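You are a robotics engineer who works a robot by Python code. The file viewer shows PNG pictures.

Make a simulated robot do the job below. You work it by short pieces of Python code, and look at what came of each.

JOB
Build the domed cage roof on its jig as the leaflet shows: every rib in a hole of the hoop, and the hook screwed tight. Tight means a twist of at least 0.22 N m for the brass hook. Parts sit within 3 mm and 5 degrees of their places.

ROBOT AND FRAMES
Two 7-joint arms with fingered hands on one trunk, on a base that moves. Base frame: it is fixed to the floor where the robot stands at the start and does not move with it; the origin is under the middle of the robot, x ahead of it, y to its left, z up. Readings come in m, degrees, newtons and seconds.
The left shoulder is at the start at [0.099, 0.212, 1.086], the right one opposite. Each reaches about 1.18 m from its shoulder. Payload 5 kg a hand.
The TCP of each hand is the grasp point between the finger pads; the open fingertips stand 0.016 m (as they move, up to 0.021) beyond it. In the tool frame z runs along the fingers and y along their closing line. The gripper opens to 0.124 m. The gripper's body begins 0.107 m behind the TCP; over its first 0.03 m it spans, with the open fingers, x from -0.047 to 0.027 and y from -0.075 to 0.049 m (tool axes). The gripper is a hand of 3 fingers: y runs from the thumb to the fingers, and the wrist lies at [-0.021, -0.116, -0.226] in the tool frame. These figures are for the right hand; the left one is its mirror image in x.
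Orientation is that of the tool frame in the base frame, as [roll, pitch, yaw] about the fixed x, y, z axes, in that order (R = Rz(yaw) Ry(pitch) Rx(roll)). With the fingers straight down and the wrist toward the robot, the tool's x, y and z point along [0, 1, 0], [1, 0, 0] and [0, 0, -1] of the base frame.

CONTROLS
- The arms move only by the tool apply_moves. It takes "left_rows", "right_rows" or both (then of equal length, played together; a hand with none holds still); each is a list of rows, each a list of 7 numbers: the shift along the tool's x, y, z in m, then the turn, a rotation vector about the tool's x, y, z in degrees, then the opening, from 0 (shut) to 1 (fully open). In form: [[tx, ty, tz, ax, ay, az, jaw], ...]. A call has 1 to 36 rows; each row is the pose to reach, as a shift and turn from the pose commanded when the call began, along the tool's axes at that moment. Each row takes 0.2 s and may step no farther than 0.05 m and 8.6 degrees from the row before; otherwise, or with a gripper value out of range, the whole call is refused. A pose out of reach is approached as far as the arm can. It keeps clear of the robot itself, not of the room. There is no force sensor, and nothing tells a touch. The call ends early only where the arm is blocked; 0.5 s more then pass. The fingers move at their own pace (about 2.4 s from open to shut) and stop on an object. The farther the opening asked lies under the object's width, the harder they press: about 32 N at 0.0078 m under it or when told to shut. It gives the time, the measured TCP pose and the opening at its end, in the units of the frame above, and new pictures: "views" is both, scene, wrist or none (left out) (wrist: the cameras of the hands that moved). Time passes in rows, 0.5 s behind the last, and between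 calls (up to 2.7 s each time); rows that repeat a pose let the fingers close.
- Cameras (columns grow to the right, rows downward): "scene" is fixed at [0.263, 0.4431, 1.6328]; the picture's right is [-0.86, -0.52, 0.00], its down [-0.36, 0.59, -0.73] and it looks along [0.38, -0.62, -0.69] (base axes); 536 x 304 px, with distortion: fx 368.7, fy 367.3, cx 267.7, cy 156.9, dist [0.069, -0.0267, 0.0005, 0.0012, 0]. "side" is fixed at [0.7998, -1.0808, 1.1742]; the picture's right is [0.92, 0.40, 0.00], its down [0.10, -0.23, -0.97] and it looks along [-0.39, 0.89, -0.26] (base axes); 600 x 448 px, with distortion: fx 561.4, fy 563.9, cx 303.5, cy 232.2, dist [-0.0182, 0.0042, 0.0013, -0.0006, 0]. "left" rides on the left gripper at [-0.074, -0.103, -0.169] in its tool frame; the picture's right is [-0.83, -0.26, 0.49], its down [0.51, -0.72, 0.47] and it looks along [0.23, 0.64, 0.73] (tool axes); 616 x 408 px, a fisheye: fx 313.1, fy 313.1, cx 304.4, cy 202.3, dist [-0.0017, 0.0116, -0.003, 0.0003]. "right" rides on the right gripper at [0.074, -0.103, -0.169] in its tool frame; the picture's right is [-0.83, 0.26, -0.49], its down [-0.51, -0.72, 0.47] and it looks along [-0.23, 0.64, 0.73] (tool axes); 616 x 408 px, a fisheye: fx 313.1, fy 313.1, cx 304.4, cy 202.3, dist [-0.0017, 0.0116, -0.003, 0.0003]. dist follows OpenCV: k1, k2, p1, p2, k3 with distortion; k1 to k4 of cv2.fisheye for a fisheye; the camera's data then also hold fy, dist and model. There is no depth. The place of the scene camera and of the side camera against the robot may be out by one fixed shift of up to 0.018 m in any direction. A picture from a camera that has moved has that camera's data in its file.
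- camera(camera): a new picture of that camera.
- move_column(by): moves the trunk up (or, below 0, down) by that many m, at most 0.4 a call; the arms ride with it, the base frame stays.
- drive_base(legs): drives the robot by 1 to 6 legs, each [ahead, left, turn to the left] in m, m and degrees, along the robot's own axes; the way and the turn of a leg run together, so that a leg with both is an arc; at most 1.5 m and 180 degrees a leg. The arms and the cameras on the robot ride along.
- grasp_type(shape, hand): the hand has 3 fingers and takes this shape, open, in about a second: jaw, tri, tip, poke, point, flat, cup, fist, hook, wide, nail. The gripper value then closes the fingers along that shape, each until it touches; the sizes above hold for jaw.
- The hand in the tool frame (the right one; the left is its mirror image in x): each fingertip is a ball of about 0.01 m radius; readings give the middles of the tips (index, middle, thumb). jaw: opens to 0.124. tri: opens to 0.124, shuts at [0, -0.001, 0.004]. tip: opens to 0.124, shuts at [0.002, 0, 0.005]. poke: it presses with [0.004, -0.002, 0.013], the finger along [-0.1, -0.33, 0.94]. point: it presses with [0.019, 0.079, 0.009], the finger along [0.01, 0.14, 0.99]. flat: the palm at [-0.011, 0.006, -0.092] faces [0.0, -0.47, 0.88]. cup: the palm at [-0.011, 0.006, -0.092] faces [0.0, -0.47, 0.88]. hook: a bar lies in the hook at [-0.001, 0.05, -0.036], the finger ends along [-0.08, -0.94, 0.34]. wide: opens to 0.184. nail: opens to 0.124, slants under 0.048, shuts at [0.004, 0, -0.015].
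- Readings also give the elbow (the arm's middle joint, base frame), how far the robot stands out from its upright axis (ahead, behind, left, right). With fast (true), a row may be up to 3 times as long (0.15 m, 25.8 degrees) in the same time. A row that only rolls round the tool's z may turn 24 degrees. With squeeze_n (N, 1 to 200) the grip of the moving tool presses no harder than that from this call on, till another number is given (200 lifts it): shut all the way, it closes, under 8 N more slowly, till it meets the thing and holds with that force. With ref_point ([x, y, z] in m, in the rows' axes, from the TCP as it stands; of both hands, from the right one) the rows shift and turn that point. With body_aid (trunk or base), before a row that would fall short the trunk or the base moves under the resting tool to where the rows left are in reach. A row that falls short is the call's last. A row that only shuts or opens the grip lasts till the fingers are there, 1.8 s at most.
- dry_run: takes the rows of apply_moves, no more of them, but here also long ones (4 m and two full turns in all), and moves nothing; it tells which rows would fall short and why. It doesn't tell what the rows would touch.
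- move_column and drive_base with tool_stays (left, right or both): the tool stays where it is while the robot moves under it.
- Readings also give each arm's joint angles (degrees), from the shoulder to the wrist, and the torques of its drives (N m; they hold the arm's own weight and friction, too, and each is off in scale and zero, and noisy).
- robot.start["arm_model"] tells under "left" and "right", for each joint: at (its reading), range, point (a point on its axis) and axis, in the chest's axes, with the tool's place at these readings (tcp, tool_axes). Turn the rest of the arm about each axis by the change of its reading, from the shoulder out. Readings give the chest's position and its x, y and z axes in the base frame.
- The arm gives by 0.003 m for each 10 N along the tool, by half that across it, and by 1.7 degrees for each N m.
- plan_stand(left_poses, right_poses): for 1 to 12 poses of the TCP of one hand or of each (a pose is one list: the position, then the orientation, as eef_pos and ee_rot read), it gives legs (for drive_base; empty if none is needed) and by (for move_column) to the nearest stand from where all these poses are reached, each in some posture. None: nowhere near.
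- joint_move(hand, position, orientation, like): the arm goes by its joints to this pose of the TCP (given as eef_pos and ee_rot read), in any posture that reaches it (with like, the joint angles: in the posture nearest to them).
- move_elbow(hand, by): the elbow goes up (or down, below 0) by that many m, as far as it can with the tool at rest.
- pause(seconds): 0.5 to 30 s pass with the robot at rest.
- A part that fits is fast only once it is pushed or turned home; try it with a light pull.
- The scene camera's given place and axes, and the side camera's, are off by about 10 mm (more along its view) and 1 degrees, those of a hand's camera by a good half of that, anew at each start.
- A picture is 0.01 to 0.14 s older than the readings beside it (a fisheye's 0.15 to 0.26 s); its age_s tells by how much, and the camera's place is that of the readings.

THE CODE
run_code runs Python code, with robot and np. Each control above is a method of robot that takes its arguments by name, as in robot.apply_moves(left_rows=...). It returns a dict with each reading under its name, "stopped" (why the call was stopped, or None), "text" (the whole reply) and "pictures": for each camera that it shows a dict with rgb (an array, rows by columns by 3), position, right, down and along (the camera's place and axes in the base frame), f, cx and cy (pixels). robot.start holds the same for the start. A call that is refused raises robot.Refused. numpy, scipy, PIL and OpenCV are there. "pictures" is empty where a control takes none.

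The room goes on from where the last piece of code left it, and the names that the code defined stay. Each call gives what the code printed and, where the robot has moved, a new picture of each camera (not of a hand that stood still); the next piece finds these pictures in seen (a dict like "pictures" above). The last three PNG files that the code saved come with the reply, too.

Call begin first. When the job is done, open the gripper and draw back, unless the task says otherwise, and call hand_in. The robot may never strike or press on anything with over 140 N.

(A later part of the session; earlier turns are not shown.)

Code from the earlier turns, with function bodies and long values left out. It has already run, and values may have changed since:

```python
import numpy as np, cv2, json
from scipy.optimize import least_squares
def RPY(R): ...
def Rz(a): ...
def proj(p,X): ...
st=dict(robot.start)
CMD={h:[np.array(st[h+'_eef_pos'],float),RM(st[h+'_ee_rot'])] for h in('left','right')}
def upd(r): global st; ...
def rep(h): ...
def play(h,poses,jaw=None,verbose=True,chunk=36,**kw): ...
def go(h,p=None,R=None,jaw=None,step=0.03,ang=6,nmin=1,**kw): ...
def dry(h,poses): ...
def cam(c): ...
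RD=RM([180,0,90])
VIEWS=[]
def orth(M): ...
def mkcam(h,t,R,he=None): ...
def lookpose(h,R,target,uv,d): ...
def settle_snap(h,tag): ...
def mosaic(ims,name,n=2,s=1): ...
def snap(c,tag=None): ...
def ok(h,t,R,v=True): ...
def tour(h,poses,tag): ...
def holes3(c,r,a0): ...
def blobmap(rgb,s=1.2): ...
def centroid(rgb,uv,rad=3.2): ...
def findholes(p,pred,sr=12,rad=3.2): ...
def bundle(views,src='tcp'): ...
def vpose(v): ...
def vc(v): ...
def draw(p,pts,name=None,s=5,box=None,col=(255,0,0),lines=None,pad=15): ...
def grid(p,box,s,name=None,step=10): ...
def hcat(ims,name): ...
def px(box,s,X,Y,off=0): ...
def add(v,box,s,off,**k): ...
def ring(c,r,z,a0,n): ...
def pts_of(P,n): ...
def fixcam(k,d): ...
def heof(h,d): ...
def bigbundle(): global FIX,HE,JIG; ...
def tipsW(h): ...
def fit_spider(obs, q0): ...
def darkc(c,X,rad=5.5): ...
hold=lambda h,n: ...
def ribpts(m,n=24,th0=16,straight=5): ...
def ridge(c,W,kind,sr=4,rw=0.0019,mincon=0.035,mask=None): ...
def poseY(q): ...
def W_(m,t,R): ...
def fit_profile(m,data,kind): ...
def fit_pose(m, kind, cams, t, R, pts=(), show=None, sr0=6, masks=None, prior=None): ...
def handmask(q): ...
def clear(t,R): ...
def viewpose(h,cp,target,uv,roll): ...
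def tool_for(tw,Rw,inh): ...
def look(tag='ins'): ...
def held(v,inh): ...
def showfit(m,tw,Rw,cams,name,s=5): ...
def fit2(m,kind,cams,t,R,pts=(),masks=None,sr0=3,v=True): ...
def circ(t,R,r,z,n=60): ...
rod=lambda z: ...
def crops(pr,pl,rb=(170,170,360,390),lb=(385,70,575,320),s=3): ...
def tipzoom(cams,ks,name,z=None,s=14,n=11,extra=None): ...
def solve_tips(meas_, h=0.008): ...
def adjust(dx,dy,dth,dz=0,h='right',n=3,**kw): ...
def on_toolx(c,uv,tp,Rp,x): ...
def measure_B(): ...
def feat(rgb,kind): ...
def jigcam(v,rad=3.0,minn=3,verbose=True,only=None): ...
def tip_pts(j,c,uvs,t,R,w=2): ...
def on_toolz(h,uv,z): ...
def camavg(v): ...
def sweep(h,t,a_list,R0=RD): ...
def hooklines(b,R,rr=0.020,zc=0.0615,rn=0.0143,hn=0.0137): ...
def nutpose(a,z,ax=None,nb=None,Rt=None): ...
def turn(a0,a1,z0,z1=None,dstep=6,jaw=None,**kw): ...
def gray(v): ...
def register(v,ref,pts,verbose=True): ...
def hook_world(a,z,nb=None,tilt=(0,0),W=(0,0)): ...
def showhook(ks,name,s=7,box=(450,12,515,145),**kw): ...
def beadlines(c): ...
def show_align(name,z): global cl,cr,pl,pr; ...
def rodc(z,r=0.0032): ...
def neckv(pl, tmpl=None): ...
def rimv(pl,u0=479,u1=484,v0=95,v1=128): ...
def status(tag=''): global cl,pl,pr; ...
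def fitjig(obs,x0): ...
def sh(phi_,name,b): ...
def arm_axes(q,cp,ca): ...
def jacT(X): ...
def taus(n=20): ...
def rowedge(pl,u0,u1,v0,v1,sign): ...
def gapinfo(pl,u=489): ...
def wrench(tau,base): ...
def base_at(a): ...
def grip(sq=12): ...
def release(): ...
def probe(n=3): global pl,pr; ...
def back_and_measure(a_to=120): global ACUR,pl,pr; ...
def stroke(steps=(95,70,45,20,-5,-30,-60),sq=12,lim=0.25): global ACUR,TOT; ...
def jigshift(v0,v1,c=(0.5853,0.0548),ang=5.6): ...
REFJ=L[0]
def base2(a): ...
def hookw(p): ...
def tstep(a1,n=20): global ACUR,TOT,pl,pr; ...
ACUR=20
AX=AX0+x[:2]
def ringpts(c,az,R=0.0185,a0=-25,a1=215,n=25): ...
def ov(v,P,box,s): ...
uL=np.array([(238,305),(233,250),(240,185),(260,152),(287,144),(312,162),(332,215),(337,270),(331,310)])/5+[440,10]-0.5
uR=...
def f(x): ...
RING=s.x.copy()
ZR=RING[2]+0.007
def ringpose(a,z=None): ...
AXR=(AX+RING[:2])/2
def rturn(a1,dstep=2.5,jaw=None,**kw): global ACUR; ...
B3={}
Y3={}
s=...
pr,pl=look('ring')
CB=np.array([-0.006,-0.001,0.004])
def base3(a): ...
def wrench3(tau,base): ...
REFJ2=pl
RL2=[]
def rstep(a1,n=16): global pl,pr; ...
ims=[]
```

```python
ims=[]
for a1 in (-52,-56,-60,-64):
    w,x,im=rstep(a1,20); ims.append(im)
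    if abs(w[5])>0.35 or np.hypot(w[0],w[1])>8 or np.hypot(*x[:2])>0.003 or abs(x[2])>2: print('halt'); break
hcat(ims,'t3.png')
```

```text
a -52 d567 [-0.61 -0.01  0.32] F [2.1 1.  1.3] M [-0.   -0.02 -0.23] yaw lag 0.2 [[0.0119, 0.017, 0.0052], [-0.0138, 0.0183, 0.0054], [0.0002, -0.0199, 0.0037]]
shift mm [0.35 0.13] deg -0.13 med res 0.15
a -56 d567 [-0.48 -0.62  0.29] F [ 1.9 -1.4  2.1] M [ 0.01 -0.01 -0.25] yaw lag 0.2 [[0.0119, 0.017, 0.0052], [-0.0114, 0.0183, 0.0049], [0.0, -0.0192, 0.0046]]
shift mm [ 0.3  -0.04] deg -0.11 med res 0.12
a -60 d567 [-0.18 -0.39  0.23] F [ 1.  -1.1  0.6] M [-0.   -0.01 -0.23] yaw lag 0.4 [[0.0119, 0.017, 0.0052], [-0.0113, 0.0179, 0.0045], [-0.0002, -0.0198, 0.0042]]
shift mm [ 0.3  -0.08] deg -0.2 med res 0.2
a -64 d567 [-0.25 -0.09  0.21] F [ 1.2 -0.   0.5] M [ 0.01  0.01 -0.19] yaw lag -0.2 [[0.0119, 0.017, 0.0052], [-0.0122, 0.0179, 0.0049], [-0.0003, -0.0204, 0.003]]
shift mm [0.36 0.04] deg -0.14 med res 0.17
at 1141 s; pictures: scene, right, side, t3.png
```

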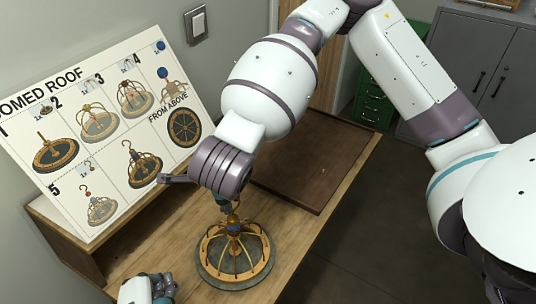

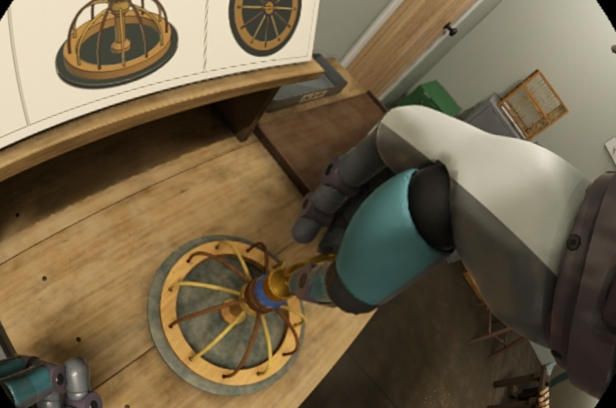

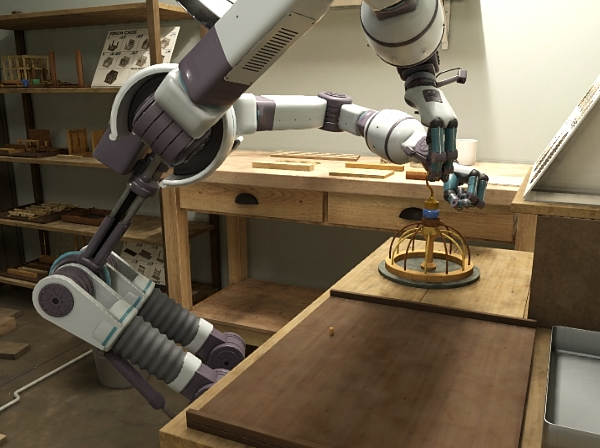

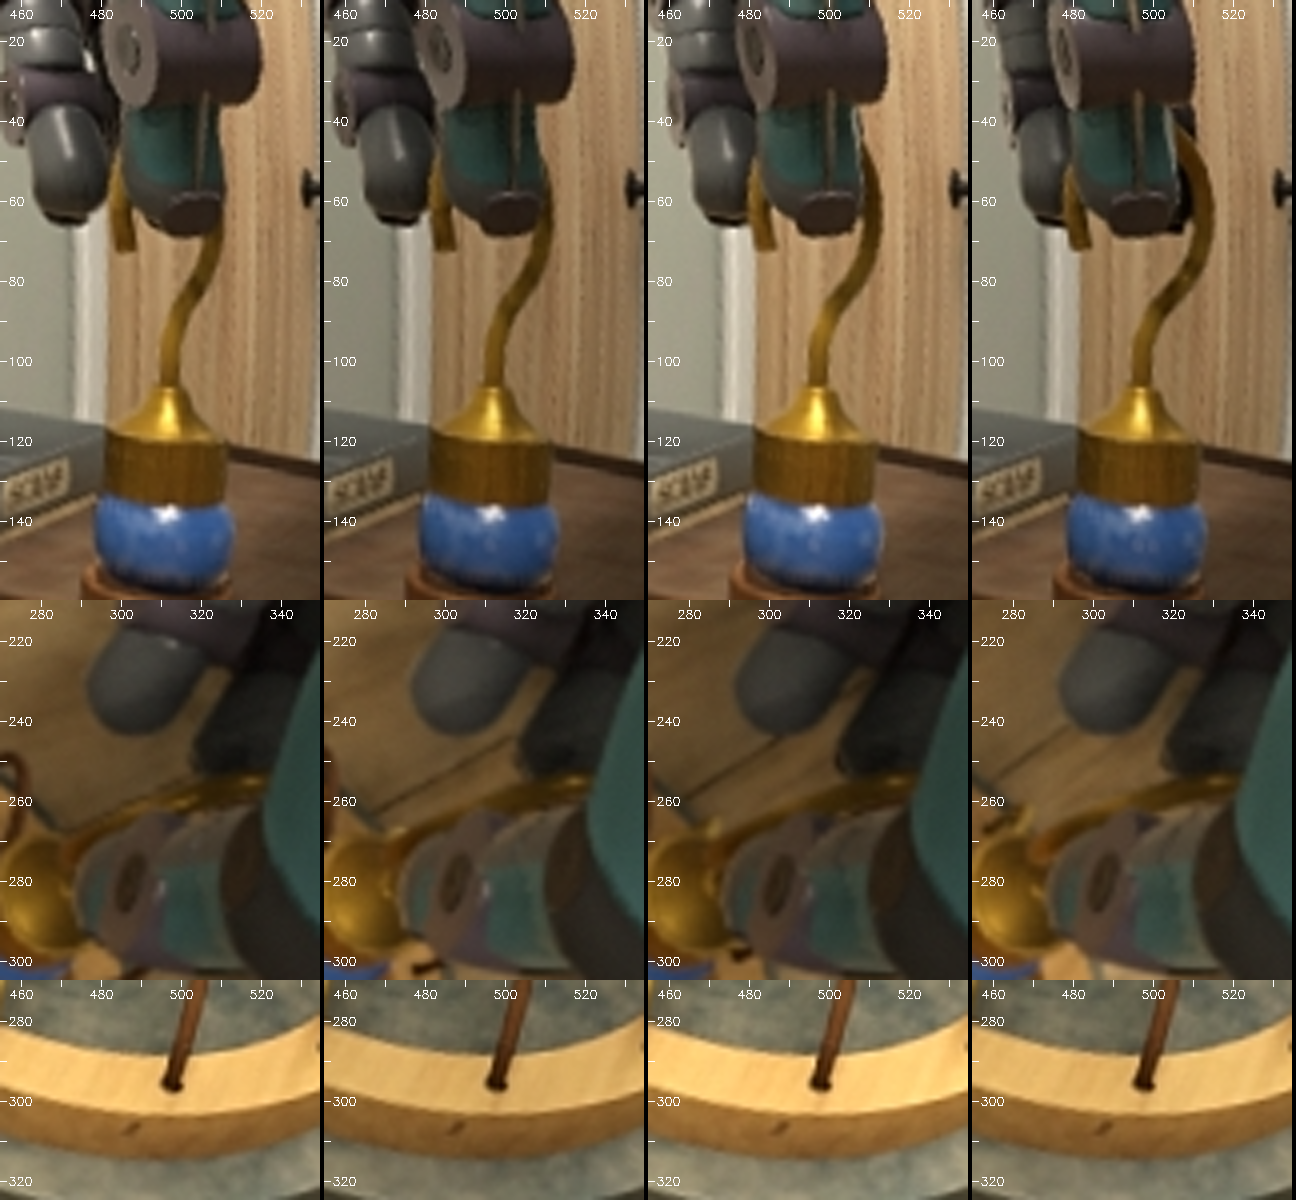

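```python
TS=[]
def taus(n=20):
    T=[st['right_joint torques']]
    for i in range(n): T.append(upd(robot.pause(seconds=0.5))['right_joint torques'])
    T=np.array(T); TS.append(T); return T.mean(0),T.std(0)
ims=[]
for a1 in (-68,-72,-76,-80):
    w,x,im=rstep(a1,20); ims.append(im)
    if abs(w[5])>0.36 or np.hypot(w[0],w[1])>8 or np.hypot(*x[:2])>0.003 or abs(x[2])>2: print('halt'); break
print(np.mean([T[:,6] for T in TS],0).round(2)); print(st['right_joint angles'])
hcat(ims,'t3.png')
```

```text
a -68 d567 [-0.07 -0.16  0.2 ] F [ 0.3 -0.   1. ] M [ 0.   -0.02 -0.21] yaw lag 0.0 [[0.0119, 0.017, 0.0052], [-0.0114, 0.018, 0.005], [-0.0005, -0.02, 0.0026]]
shift mm [ 0.3  -0.08] deg -0.18 med res 0.16
a -72 d567 [-0.05 -0.01  0.21] F [0.3 0.4 1. ] M [ 0.02  0.01 -0.23] yaw lag 0.3 [[0.0119, 0.017, 0.0052], [-0.0115, 0.0185, 0.005], [-0.0004, -0.0203, 0.0033]]
shift mm [0.32 0.03] deg -0.2 med res 0.15
a -76 d567 [-0.05 -0.06  0.21] F [0.2 0.6 1.6] M [ 0.   -0.01 -0.23] yaw lag 0.1 [[0.0119, 0.017, 0.0052], [-0.0118, 0.0186, 0.0052], [0.0, -0.0188, 0.0038]]
shift mm [0.32 0.  ] deg -0.21 med res 0.2
a -80 d567 [ 0.05 -0.12  0.25] F [ 0.1 -0.1  0.8] M [ 0.02 -0.   -0.3 ] yaw lag 0.3 [[0.0119, 0.017, 0.0052], [-0.0129, 0.0174, 0.0052], [0.0002, -0.0206, 0.0044]]
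shift mm [ 0.34 -0.06] deg -0.25 med res 0.21
[0.05 0.19 0.16 0.12 0.25 0.23 0.14 0.17 0.16 0.18 0.19 0.18 0.23 0.3  0.17 0.2  0.23 0.24 0.16 0.17 0.1 ]
[-11.3, 146.5, 53.8, 114.9, 112.8, -105.9, 168.9]
at 1185 s; pictures: scene, right, side, t3.png
```

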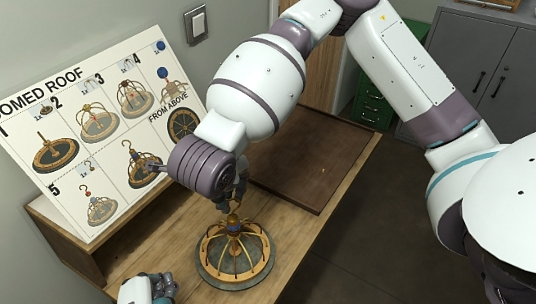

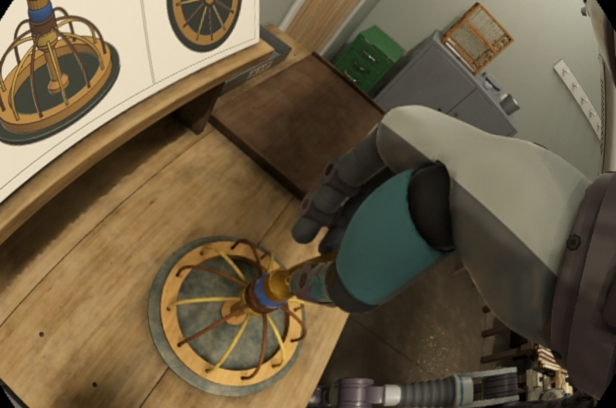

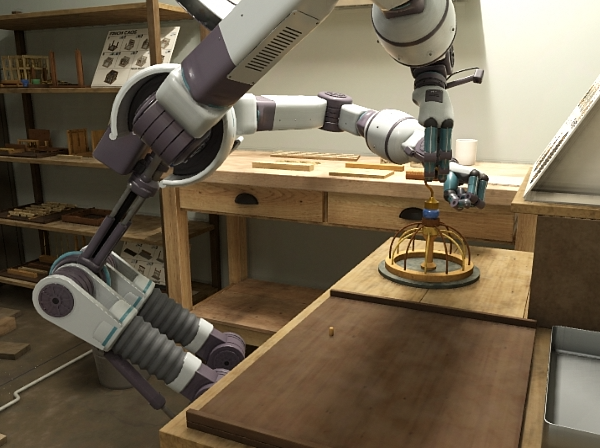

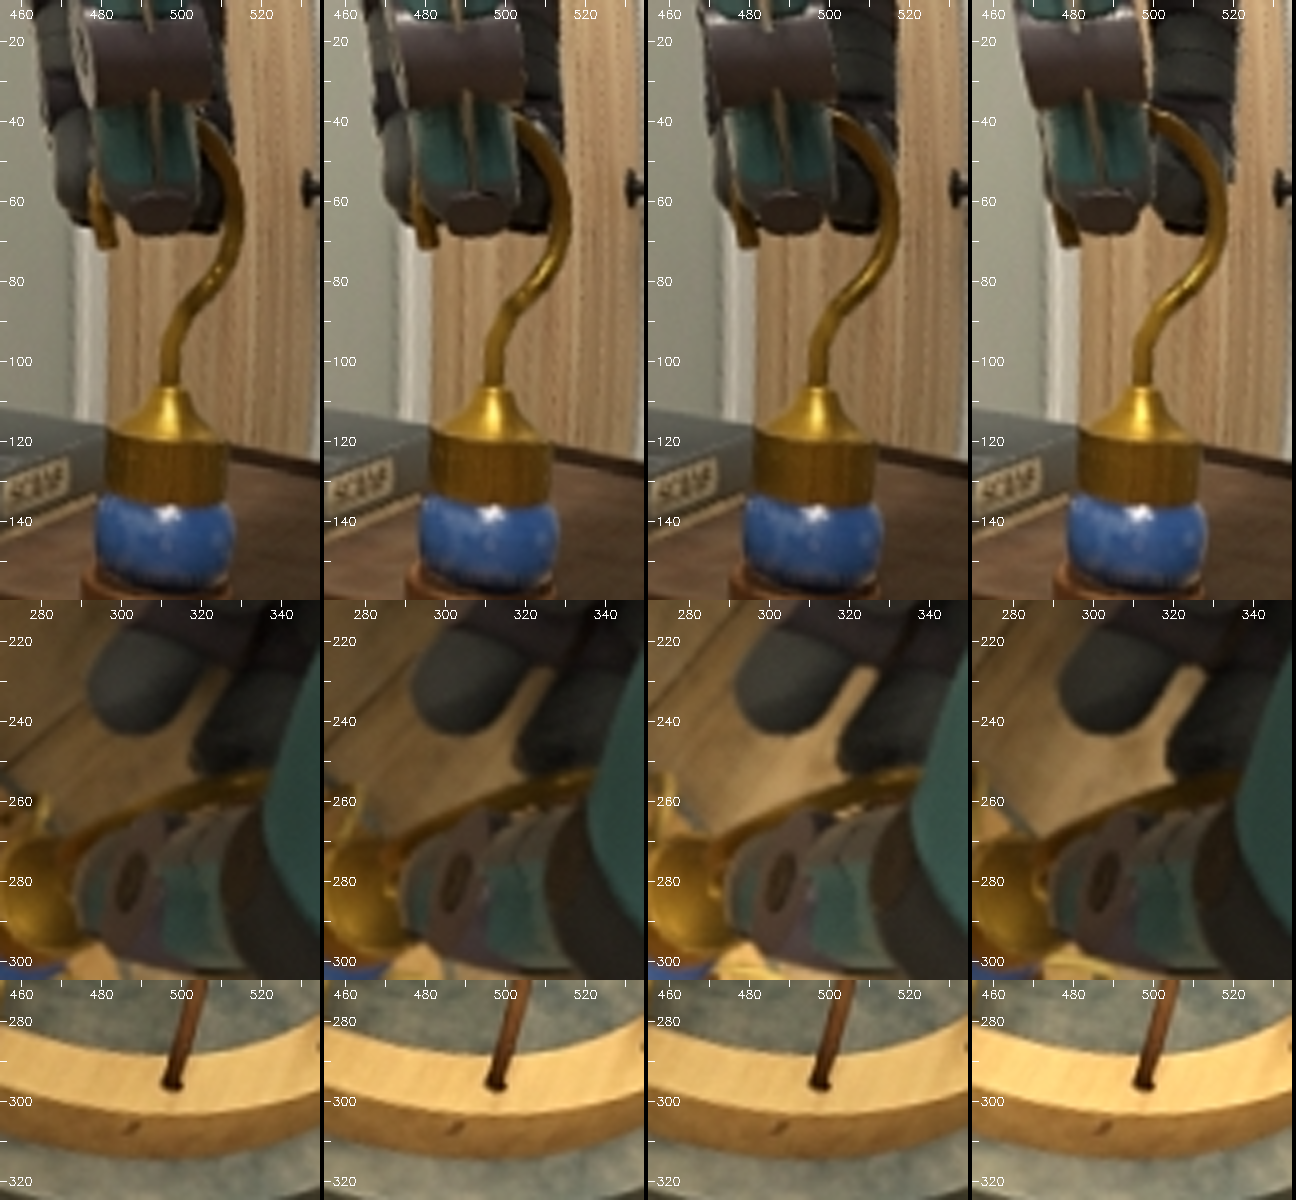

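```python
m1,_=taus(50); y1=st['right_ee_rot'][2]
play('right',hold('right',5),jaw=[0.2,0.3,0.4,0.5,0.62],verbose=False)
taus(1); m0,_=taus(50); y0=st['right_ee_rot'][2]
print((m1-m0).round(3),wrench3(m1,m0).round(3),'yaw',y1,y0)
rturn(25,7); pr,pl=look('free'); print(gapinfo(pl,u=496),hookw(pl)); x=jigshift(REFJ2,pl,c=AX,ang=6.8)
P=ringpts([*AXR,RING[2]],48.6,0.02)
hcat([ov(pl,P,(440,10,560,210),5),ov(pr,P,(250,200,370,360),5)],'ring.png')
```

```text
[ 0.475 -0.439 -0.026 -0.768 -0.111 -0.158  0.217] [ 0.7   -0.2    0.882  0.004  0.011 -0.227] yaw 10.2 9.8
(np.float64(119.85), np.float64(136.29), np.float64(16.44)) [np.float64(477.7), np.float64(515.5)]
shift mm [ 0.45 -0.09] deg -0.27 med res 0.1
at 1244 s; pictures: scene, right, side, ring.png
```

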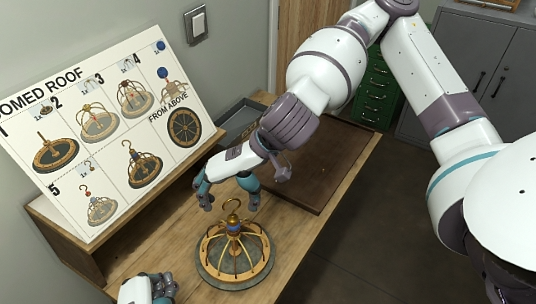

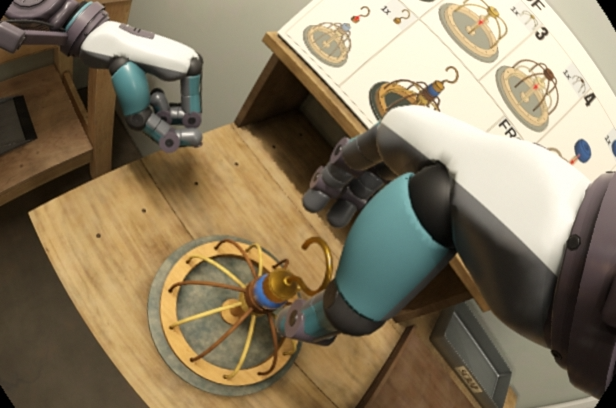

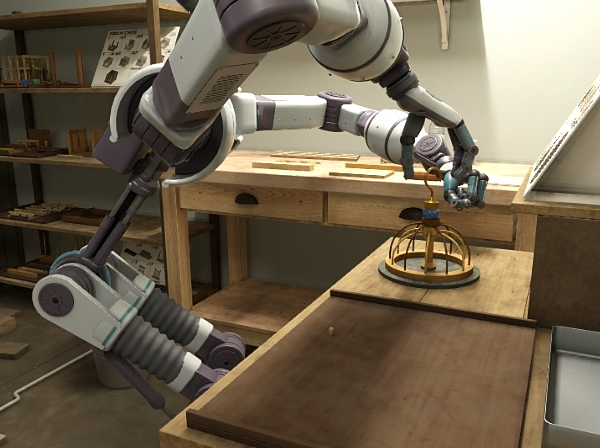

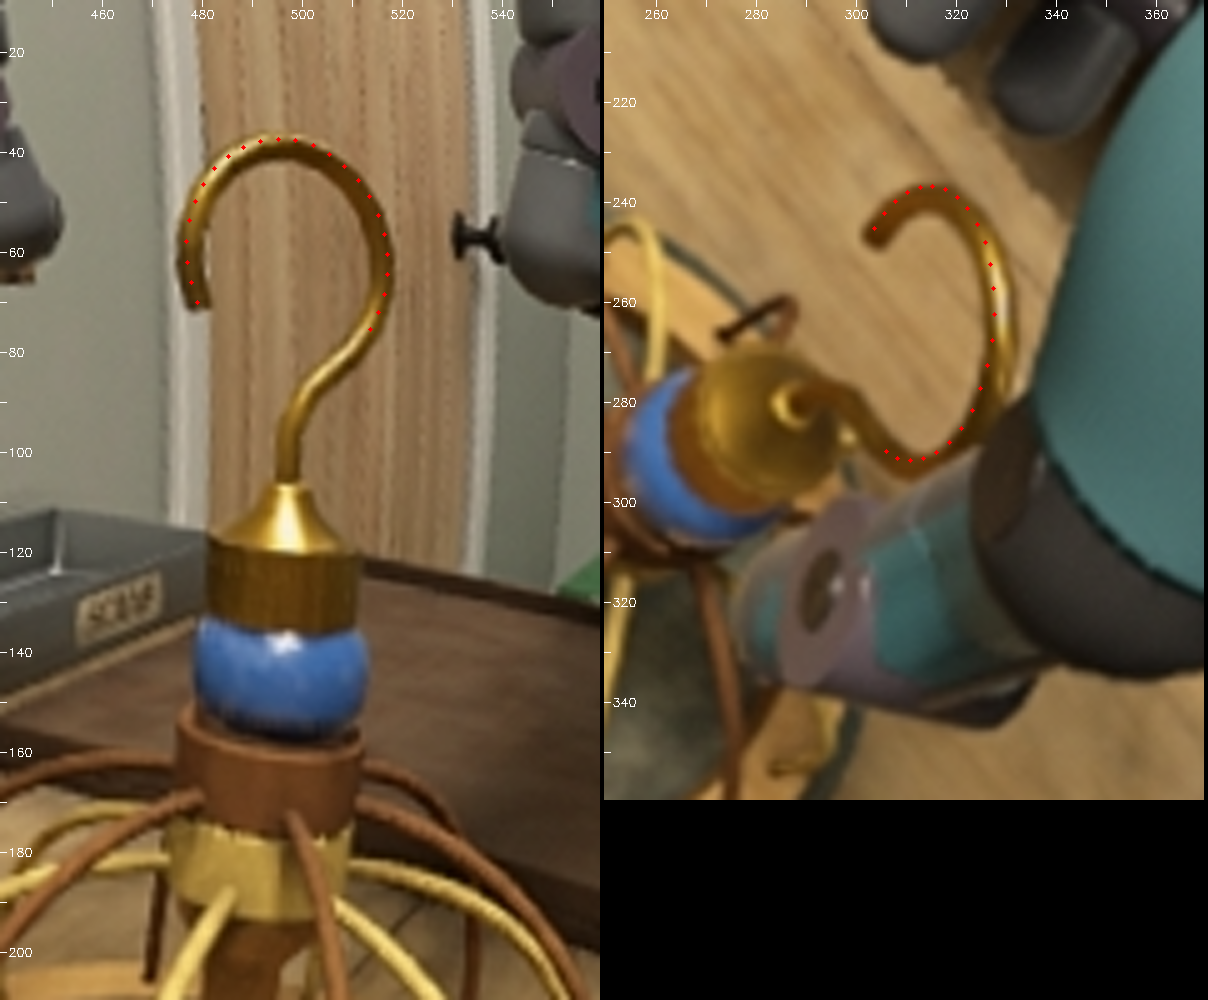

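```python
rturn(128,7); print(st['stopped'],st['right_joint angles'])
B3={}
for a1 in range(120,-1,-15):
    rturn(a1,4); m,s=taus(16); B3[a1]=m; print(a1,m.round(2),st['right_joint angles'])
def base3(a):
    ks=sorted(B3); M=np.array([B3[k] for k in ks]); return np.array([np.polyval(np.polyfit(ks,M[:,i],4 if i<6 else 1),a) for i in range(7)])
rturn(128,7); rturn(123)
play('right',hold('right',6),jaw=[0.5,0.4,0.3,0.22,0.17,0.135],squeeze_n=30,verbose=False)
ims=[]
for a1 in (115,105,97,89,81):
    w,x,im=rstep(a1,20); ims.append(im)
    if abs(w[5])>0.36 or np.hypot(w[0],w[1])>8 or np.hypot(*x[:2])>0.003 or abs(x[2])>2: print('halt'); break
print(st['right_joint angles'])
hcat(ims,'t3.png')
```

```text
None [-25.7, 118.8, 70.9, 111.3, 136.5, -71.2, -60.3]
120 [31.22 11.87 16.36 -2.79  0.94  0.36 -0.04] [-24.0, 117.2, 69.4, 113.5, 133.8, -67.0, -52.6]
105 [29.22 13.55 16.29 -3.15  0.69  0.64 -0.06] [-20.1, 114.5, 66.2, 117.9, 127.0, -59.5, -36.3]
90 [28.1  14.45 16.08 -3.41  0.37  0.89 -0.03] [-17.5, 112.7, 64.3, 122.4, 116.2, -54.6, -16.4]
75 [26.5  15.77 15.62 -3.78 -0.    0.97 -0.04] [-13.0, 112.2, 60.5, 126.6, 104.2, -52.2, 5.7]
60 [25.68 16.33 14.95 -4.18 -0.48  0.81 -0.03] [-9.4, 113.4, 57.6, 130.2, 92.2, -53.9, 29.1]
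45 [25.75 16.13 14.81 -4.64 -0.81  0.66 -0.05] [-7.9, 115.3, 57.1, 132.9, 83.0, -59.0, 50.2]
30 [26.31 15.31 14.08 -5.1  -1.07  0.3  -0.08] [-6.4, 119.3, 55.9, 134.7, 77.4, -66.2, 70.1]
15 [27.46 13.82 13.71 -5.3  -1.28 -0.02 -0.04] [-6.7, 123.6, 56.2, 135.1, 75.7, -74.4, 87.3]
0 [28.9  12.14 13.4  -5.44 -1.38 -0.31  0.  ] [-7.5, 128.7, 56.3, 134.2, 77.2, -82.2, 103.3]
a 115 d567 [ 0.01 -0.01  0.01] F [-0.1  0.1 -0.2] M [-0.02  0.   -0.  ] yaw lag -0.3 [[0.0132, 0.0188, 0.0046], [-0.0121, 0.0176, 0.0053], [0.0003, -0.0189, 0.0034]]
shift mm [ 0.51 -0.13] deg -0.34 med res 0.22
a 105 d567 [ 0.05 -0.03  0.08] F [-0.3  0.  -0.2] M [-0.01 -0.   -0.08] yaw lag 0.0 [[0.0126, 0.0167, 0.0048], [-0.0118, 0.0173, 0.0056], [-0.001, -0.02, 0.0045]]
shift mm [ 0.43 -0.05] deg -0.34 med res 0.15
a 97 d567 [-0.23  0.07  0.02] F [ 1.   0.  -0.4] M [-0.    0.01 -0.09] yaw lag 0.2 [[0.0126, 0.0167, 0.0048], [-0.0115, 0.0176, 0.0058], [-0.0022, -0.0214, 0.0041]]
shift mm [ 0.64 -0.03] deg -0.34 med res 0.27
a 89 d567 [-0.58  0.2   0.09] F [ 2.6  0.5 -1.3] M [-0.    0.   -0.26] yaw lag 0.1 [[0.0126, 0.0167, 0.0048], [-0.0107, 0.0196, 0.006], [-0.0042, -0.0234, 0.0035]]
shift mm [0.81 0.29] deg -0.33 med res 0.25
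a 81 d567 [-1.03 -0.3   0.08] F [ 4.  -1.3 -2. ] M [-0.01 -0.01 -0.39] yaw lag 0.5 [[0.0126, 0.0167, 0.0048], [-0.011, 0.0211, 0.0058], [-0.0051, -0.0233, 0.0041]]
shift mm [1.01 0.27] deg -0.29 med res 0.23
halt
[-13.9, 112.5, 60.9, 124.8, 110.0, -52.3, -4.6]
at 1397 s; pictures: scene, right, side, t3.png
```

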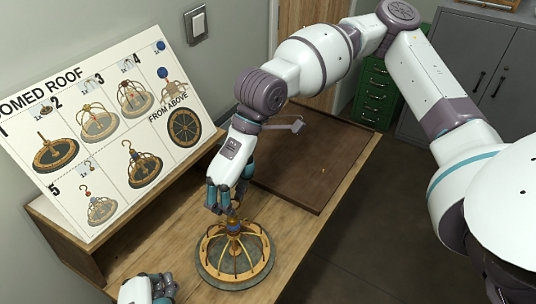

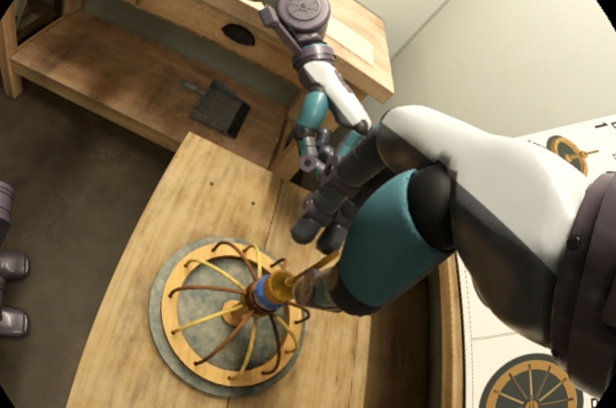

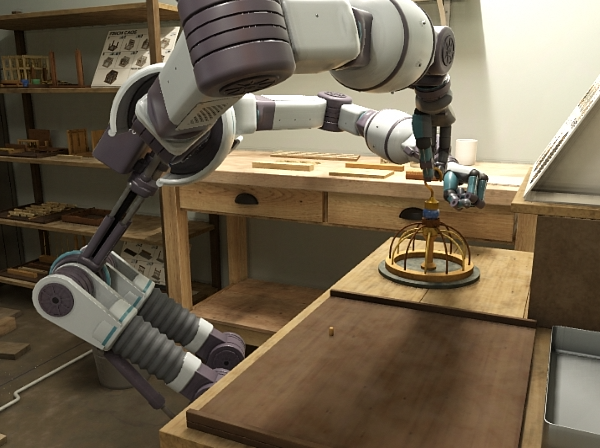

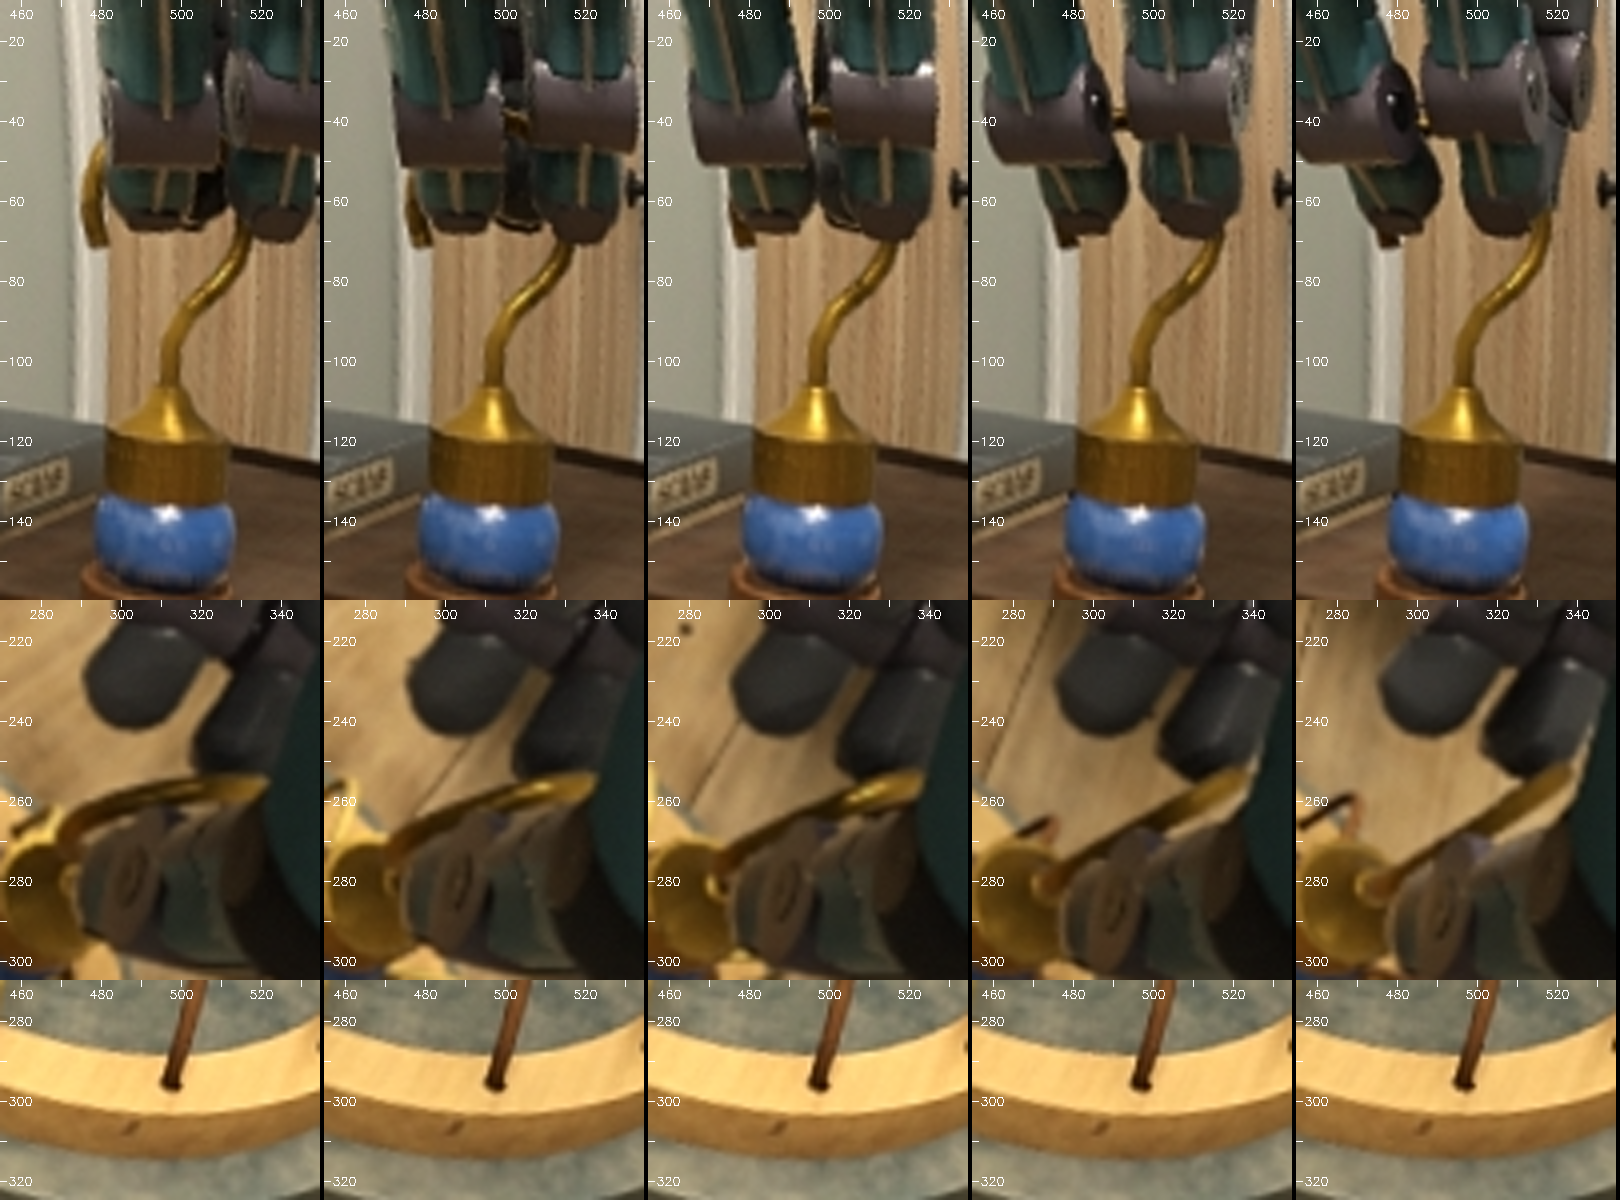

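```python
m1,_=taus(40); y1=st['right_ee_rot'][2]; print(st['right_fingertips'],st['right_eef_pos'],CMD['right'][0])
play('right',hold('right',6),jaw=[0.17,0.22,0.3,0.4,0.5,0.62],verbose=False)
taus(1); m0,_=taus(40); y0=st['right_ee_rot'][2]; print(st['right_eef_pos'])
print((m1-m0).round(3),wrench3(m1,m0).round(3),'yaw',y1,y0); print(jacT(np.r_[AXR,ZR]).round(3))
prev=[v for v in VIEWS if v['tag']=='free'][-2:]
rturn(25,7); pr,pl=look('free'); print(gapinfo(pl,u=496),hookw(pl)); x=jigshift(REFJ2,pl,c=AX,ang=6.8)
P=ringpts([*AXR,RING[2]],48.6,0.02)
hcat([ov(pl,P,(440,10,560,210),5),ov(pr,P,(250,200,370,360),5)],'ring.png')
```

```text
[[0.0126, 0.0167, 0.0048], [-0.011, 0.0211, 0.0058], [-0.0051, -0.0233, 0.0041]] [0.577, 0.0458, 1.0108] [0.5778 0.0462 1.0102]
[0.5791, 0.0449, 1.0099]
[-0.695 -1.269 -1.222 -2.411 -0.979 -0.298  0.061] [ 4.051 -1.41  -1.871  0.003  0.007 -0.342] yaw 171.5 171.0
[[ 0.089  0.041  0.514  0.417 -0.909  0.   ]
 [-0.141  0.293 -0.005 -0.595 -0.273  0.756]
 [ 0.015  0.179  0.477  0.648 -0.719  0.25 ]
 [-0.533  0.059 -0.164 -0.286  0.075  0.955]
 [-0.221  0.047  0.022  0.208  0.978 -0.014]
 [ 0.052  0.222  0.114  0.977 -0.209 -0.04 ]
 [-0.042  0.019  0.009  0.094  0.594 -0.799]]
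(np.float64(119.86), np.float64(136.25), np.float64(16.39)) [np.float64(476.7), np.float64(516.5)]
shift mm [ 0.73 -0.02] deg -0.4 med res 0.18
at 1445 s; pictures: scene, right, side, ring.png
```

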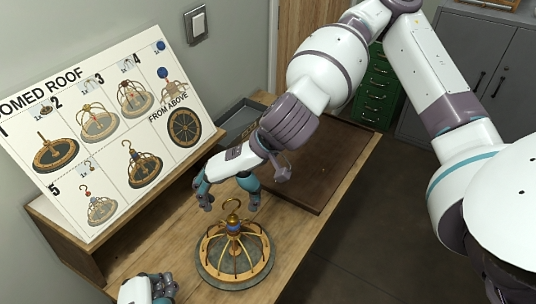

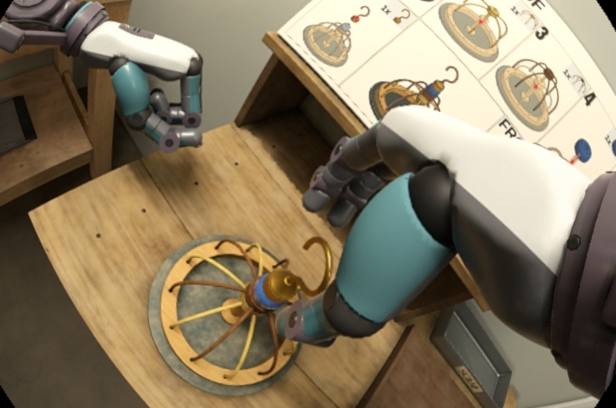

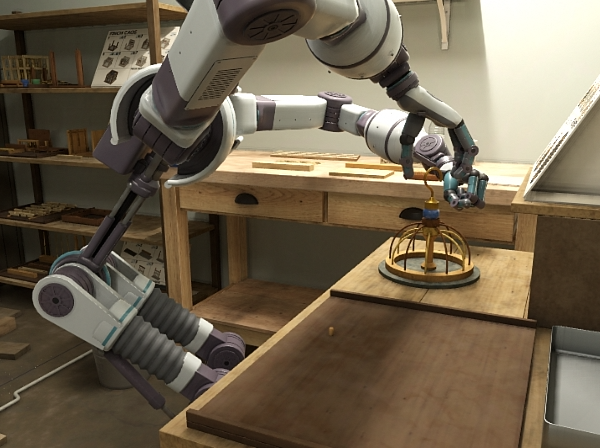

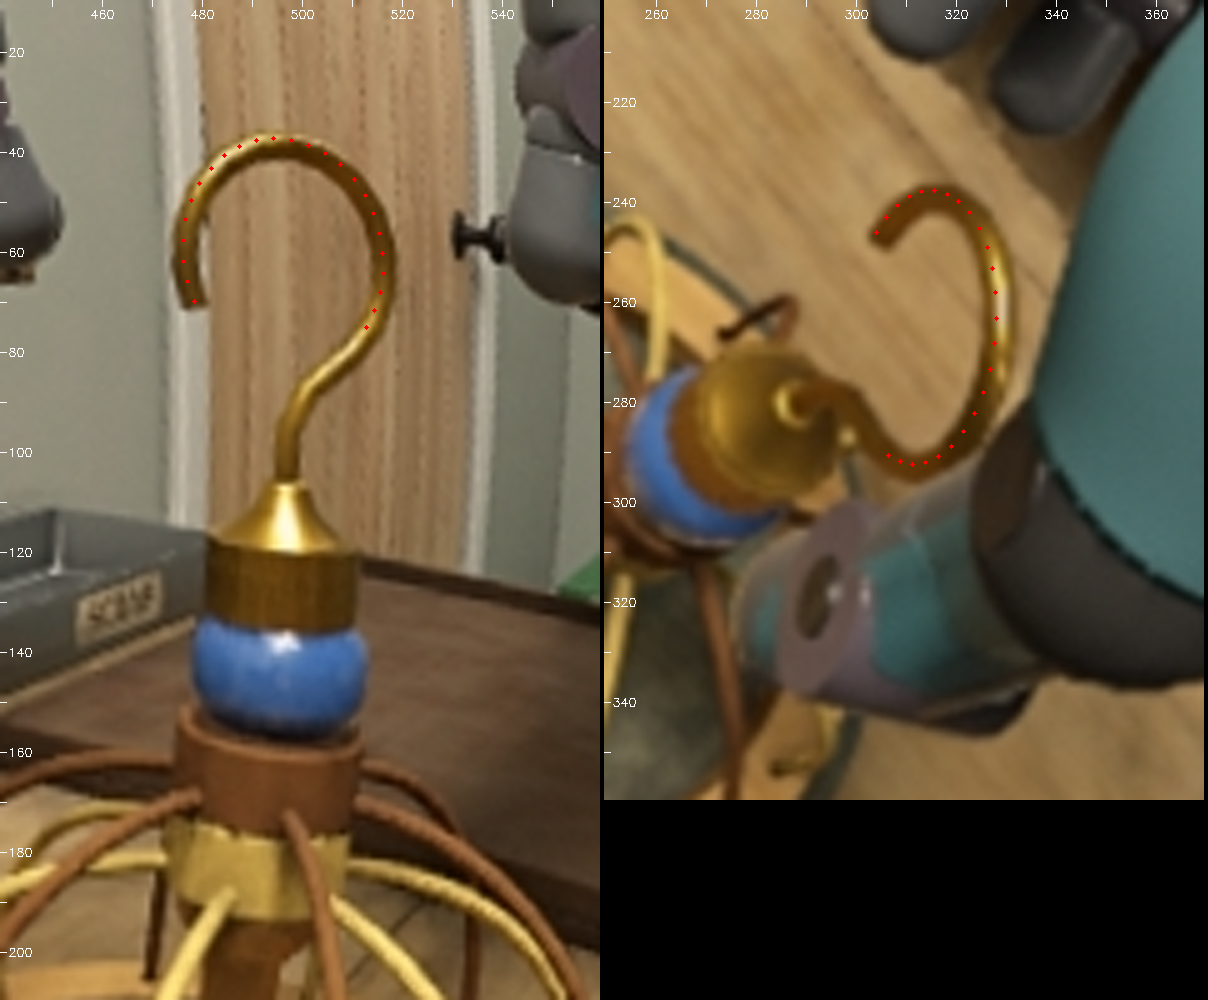

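```python
CB=np.array([-0.0072,-0.001,0.004])
rturn(126,7); rturn(121)
play('right',hold('right',6),jaw=[0.5,0.4,0.3,0.22,0.16,0.11],squeeze_n=30,verbose=False)
ims=[]; xs=None
for a1 in (110,100,92,86,80,74,68):
    w,x,im=rstep(a1,20); ims.append(im)
    if xs is None: xs=x
    if abs(w[5])>0.40 or np.hypot(w[0],w[1])>7 or np.hypot(*(x-xs)[:2])>0.003 or abs((x-xs)[2])>2: print('halt'); break
    AXR=AXR-np.clip(w[:2]/4000,-0.0007,0.0007)
print(AXR,st['right_joint angles'])
hcat(ims[-5:],'t3.png')
```

```text
a 110 d567 [0.38 0.04 0.07] F [-1.5  1.2 -0.1] M [-0.04 -0.    0.01] yaw lag 0.0 [[0.0117, 0.017, 0.0051], [-0.0123, 0.0159, 0.0042], [0.0, -0.0182, 0.004]]
shift mm [ 0.61 -0.08] deg -0.43 med res 0.14
a 100 d567 [0.74 0.32 0.28] F [-2.6  2.4  0.3] M [-0.03  0.01 -0.17] yaw lag 0.3 [[0.0117, 0.017, 0.0051], [-0.012, 0.0175, 0.0056], [0.0, -0.0183, 0.0041]]
shift mm [ 0.41 -0.03] deg -0.48 med res 0.19
a 92 d567 [0.44 0.38 0.35] F [-1.4  1.3  1.4] M [-0.01 -0.   -0.32] yaw lag 0.2 [[0.0117, 0.017, 0.0051], [-0.0128, 0.0157, 0.005], [0.0001, -0.0184, 0.0031]]
shift mm [0.59 0.08] deg -0.47 med res 0.16
a 86 d567 [-0.32  0.67  0.21] F [2.  1.4 1.8] M [-0.01 -0.   -0.33] yaw lag 0.2 [[0.0117, 0.017, 0.0051], [-0.0118, 0.0156, 0.0058], [0.0003, -0.0185, 0.0037]]
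shift mm [0.75 0.14] deg -0.46 med res 0.15
a 80 d567 [-0.42  0.51  0.19] F [2.1 0.5 2.6] M [-0.02 -0.01 -0.32] yaw lag 0.3 [[0.0117, 0.017, 0.0051], [-0.0133, 0.0169, 0.0053], [-0.0002, -0.0182, 0.0038]]
shift mm [0.89 0.06] deg -0.48 med res 0.17
a 74 d567 [-0.13  0.5   0.28] F [0.9 0.8 2.8] M [-0.01  0.   -0.34] yaw lag 0.4 [[0.0117, 0.017, 0.0051], [-0.0125, 0.0165, 0.0051], [-0.0013, -0.0175, 0.0033]]
shift mm [0.76 0.12] deg -0.62 med res 0.22
a 68 d567 [-0.72  0.41  0.21] F [ 3.  -0.   3.7] M [-0.   -0.01 -0.38] yaw lag 0.4 [[0.0117, 0.017, 0.0051], [-0.011, 0.0168, 0.0036], [-0.001, -0.018, 0.0045]]
shift mm [0.9  0.02] deg -0.65 med res 0.21
[0.583  0.0423] [-10.2, 112.6, 57.1, 128.5, 98.9, -51.4, 15.5]
at 1534 s; pictures: scene, right, side, t3.png
```

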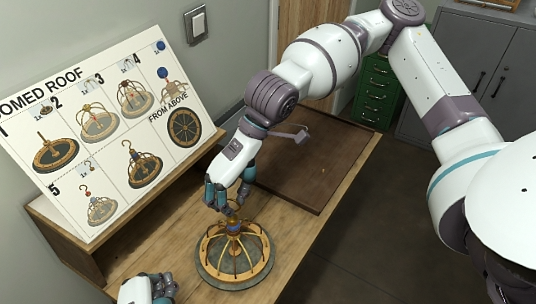

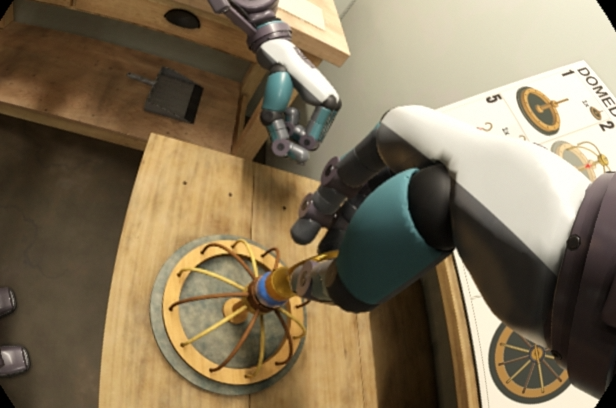

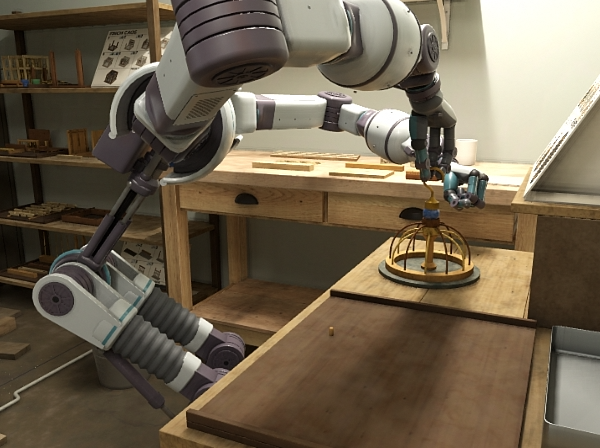

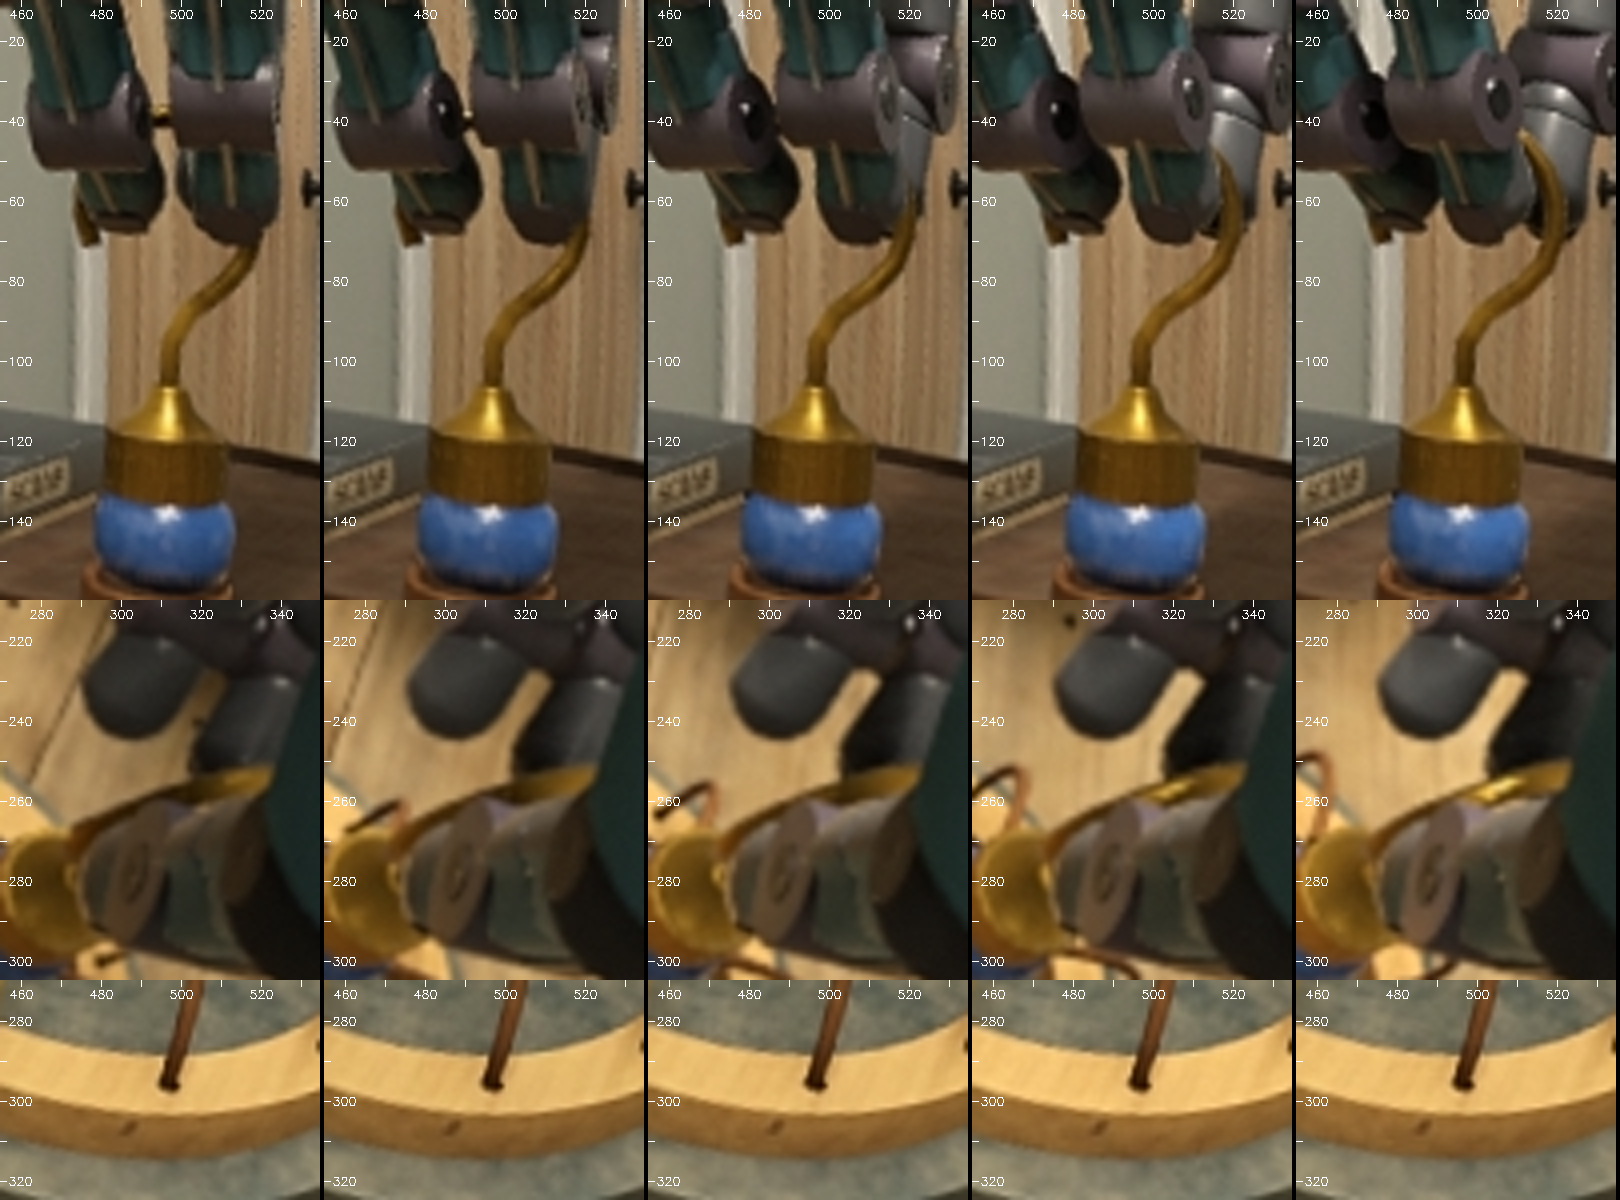

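```python
ims=[]
for a1 in (62,56):
    w,x,im=rstep(a1,24); ims.append(im)
    if abs(w[5])>0.41 or np.hypot(w[0],w[1])>7 or np.hypot(*(x-xs)[:2])>0.003 or abs((x-xs)[2])>2: print('halt'); break
    if a1!=56: AXR=AXR-np.clip(w[:2]/4000,-0.0007,0.0007)
m1,_=taus(40); y1=st['right_ee_rot'][2]
play('right',hold('right',6),jaw=[0.15,0.22,0.3,0.4,0.5,0.62],verbose=False)
taus(1); m0,_=taus(40); y0=st['right_ee_rot'][2]
print((m1-m0).round(3),wrench3(m1,m0).round(3),'yaw',y1,y0)
pr,pl=look('free'); x=jigshift(REFJ2,pl,c=AX,ang=6.8)
hcat([grid(pl,(380,10,600,330),3),grid(pr,(130,200,370,408),4)],'ring.png')
```

```text
a 62 d567 [-0.63  0.28  0.3 ] F [2.6 0.5 2.8] M [-0.01 -0.01 -0.46] yaw lag 0.5 [[0.0117, 0.017, 0.0051], [-0.011, 0.0163, 0.0048], [-0.0015, -0.0186, 0.0034]]
shift mm [0.86 0.15] deg -0.8 med res 0.16
halt
[ 1.958 -0.228  1.597 -2.188 -0.687  0.379  0.262] [ 2.832  0.712  3.129 -0.01  -0.013 -0.395] yaw 152.4 151.8
shift mm [0.95 0.15] deg -0.86 med res 0.17
at 1593 s; pictures: scene, right, side, ring.png
```

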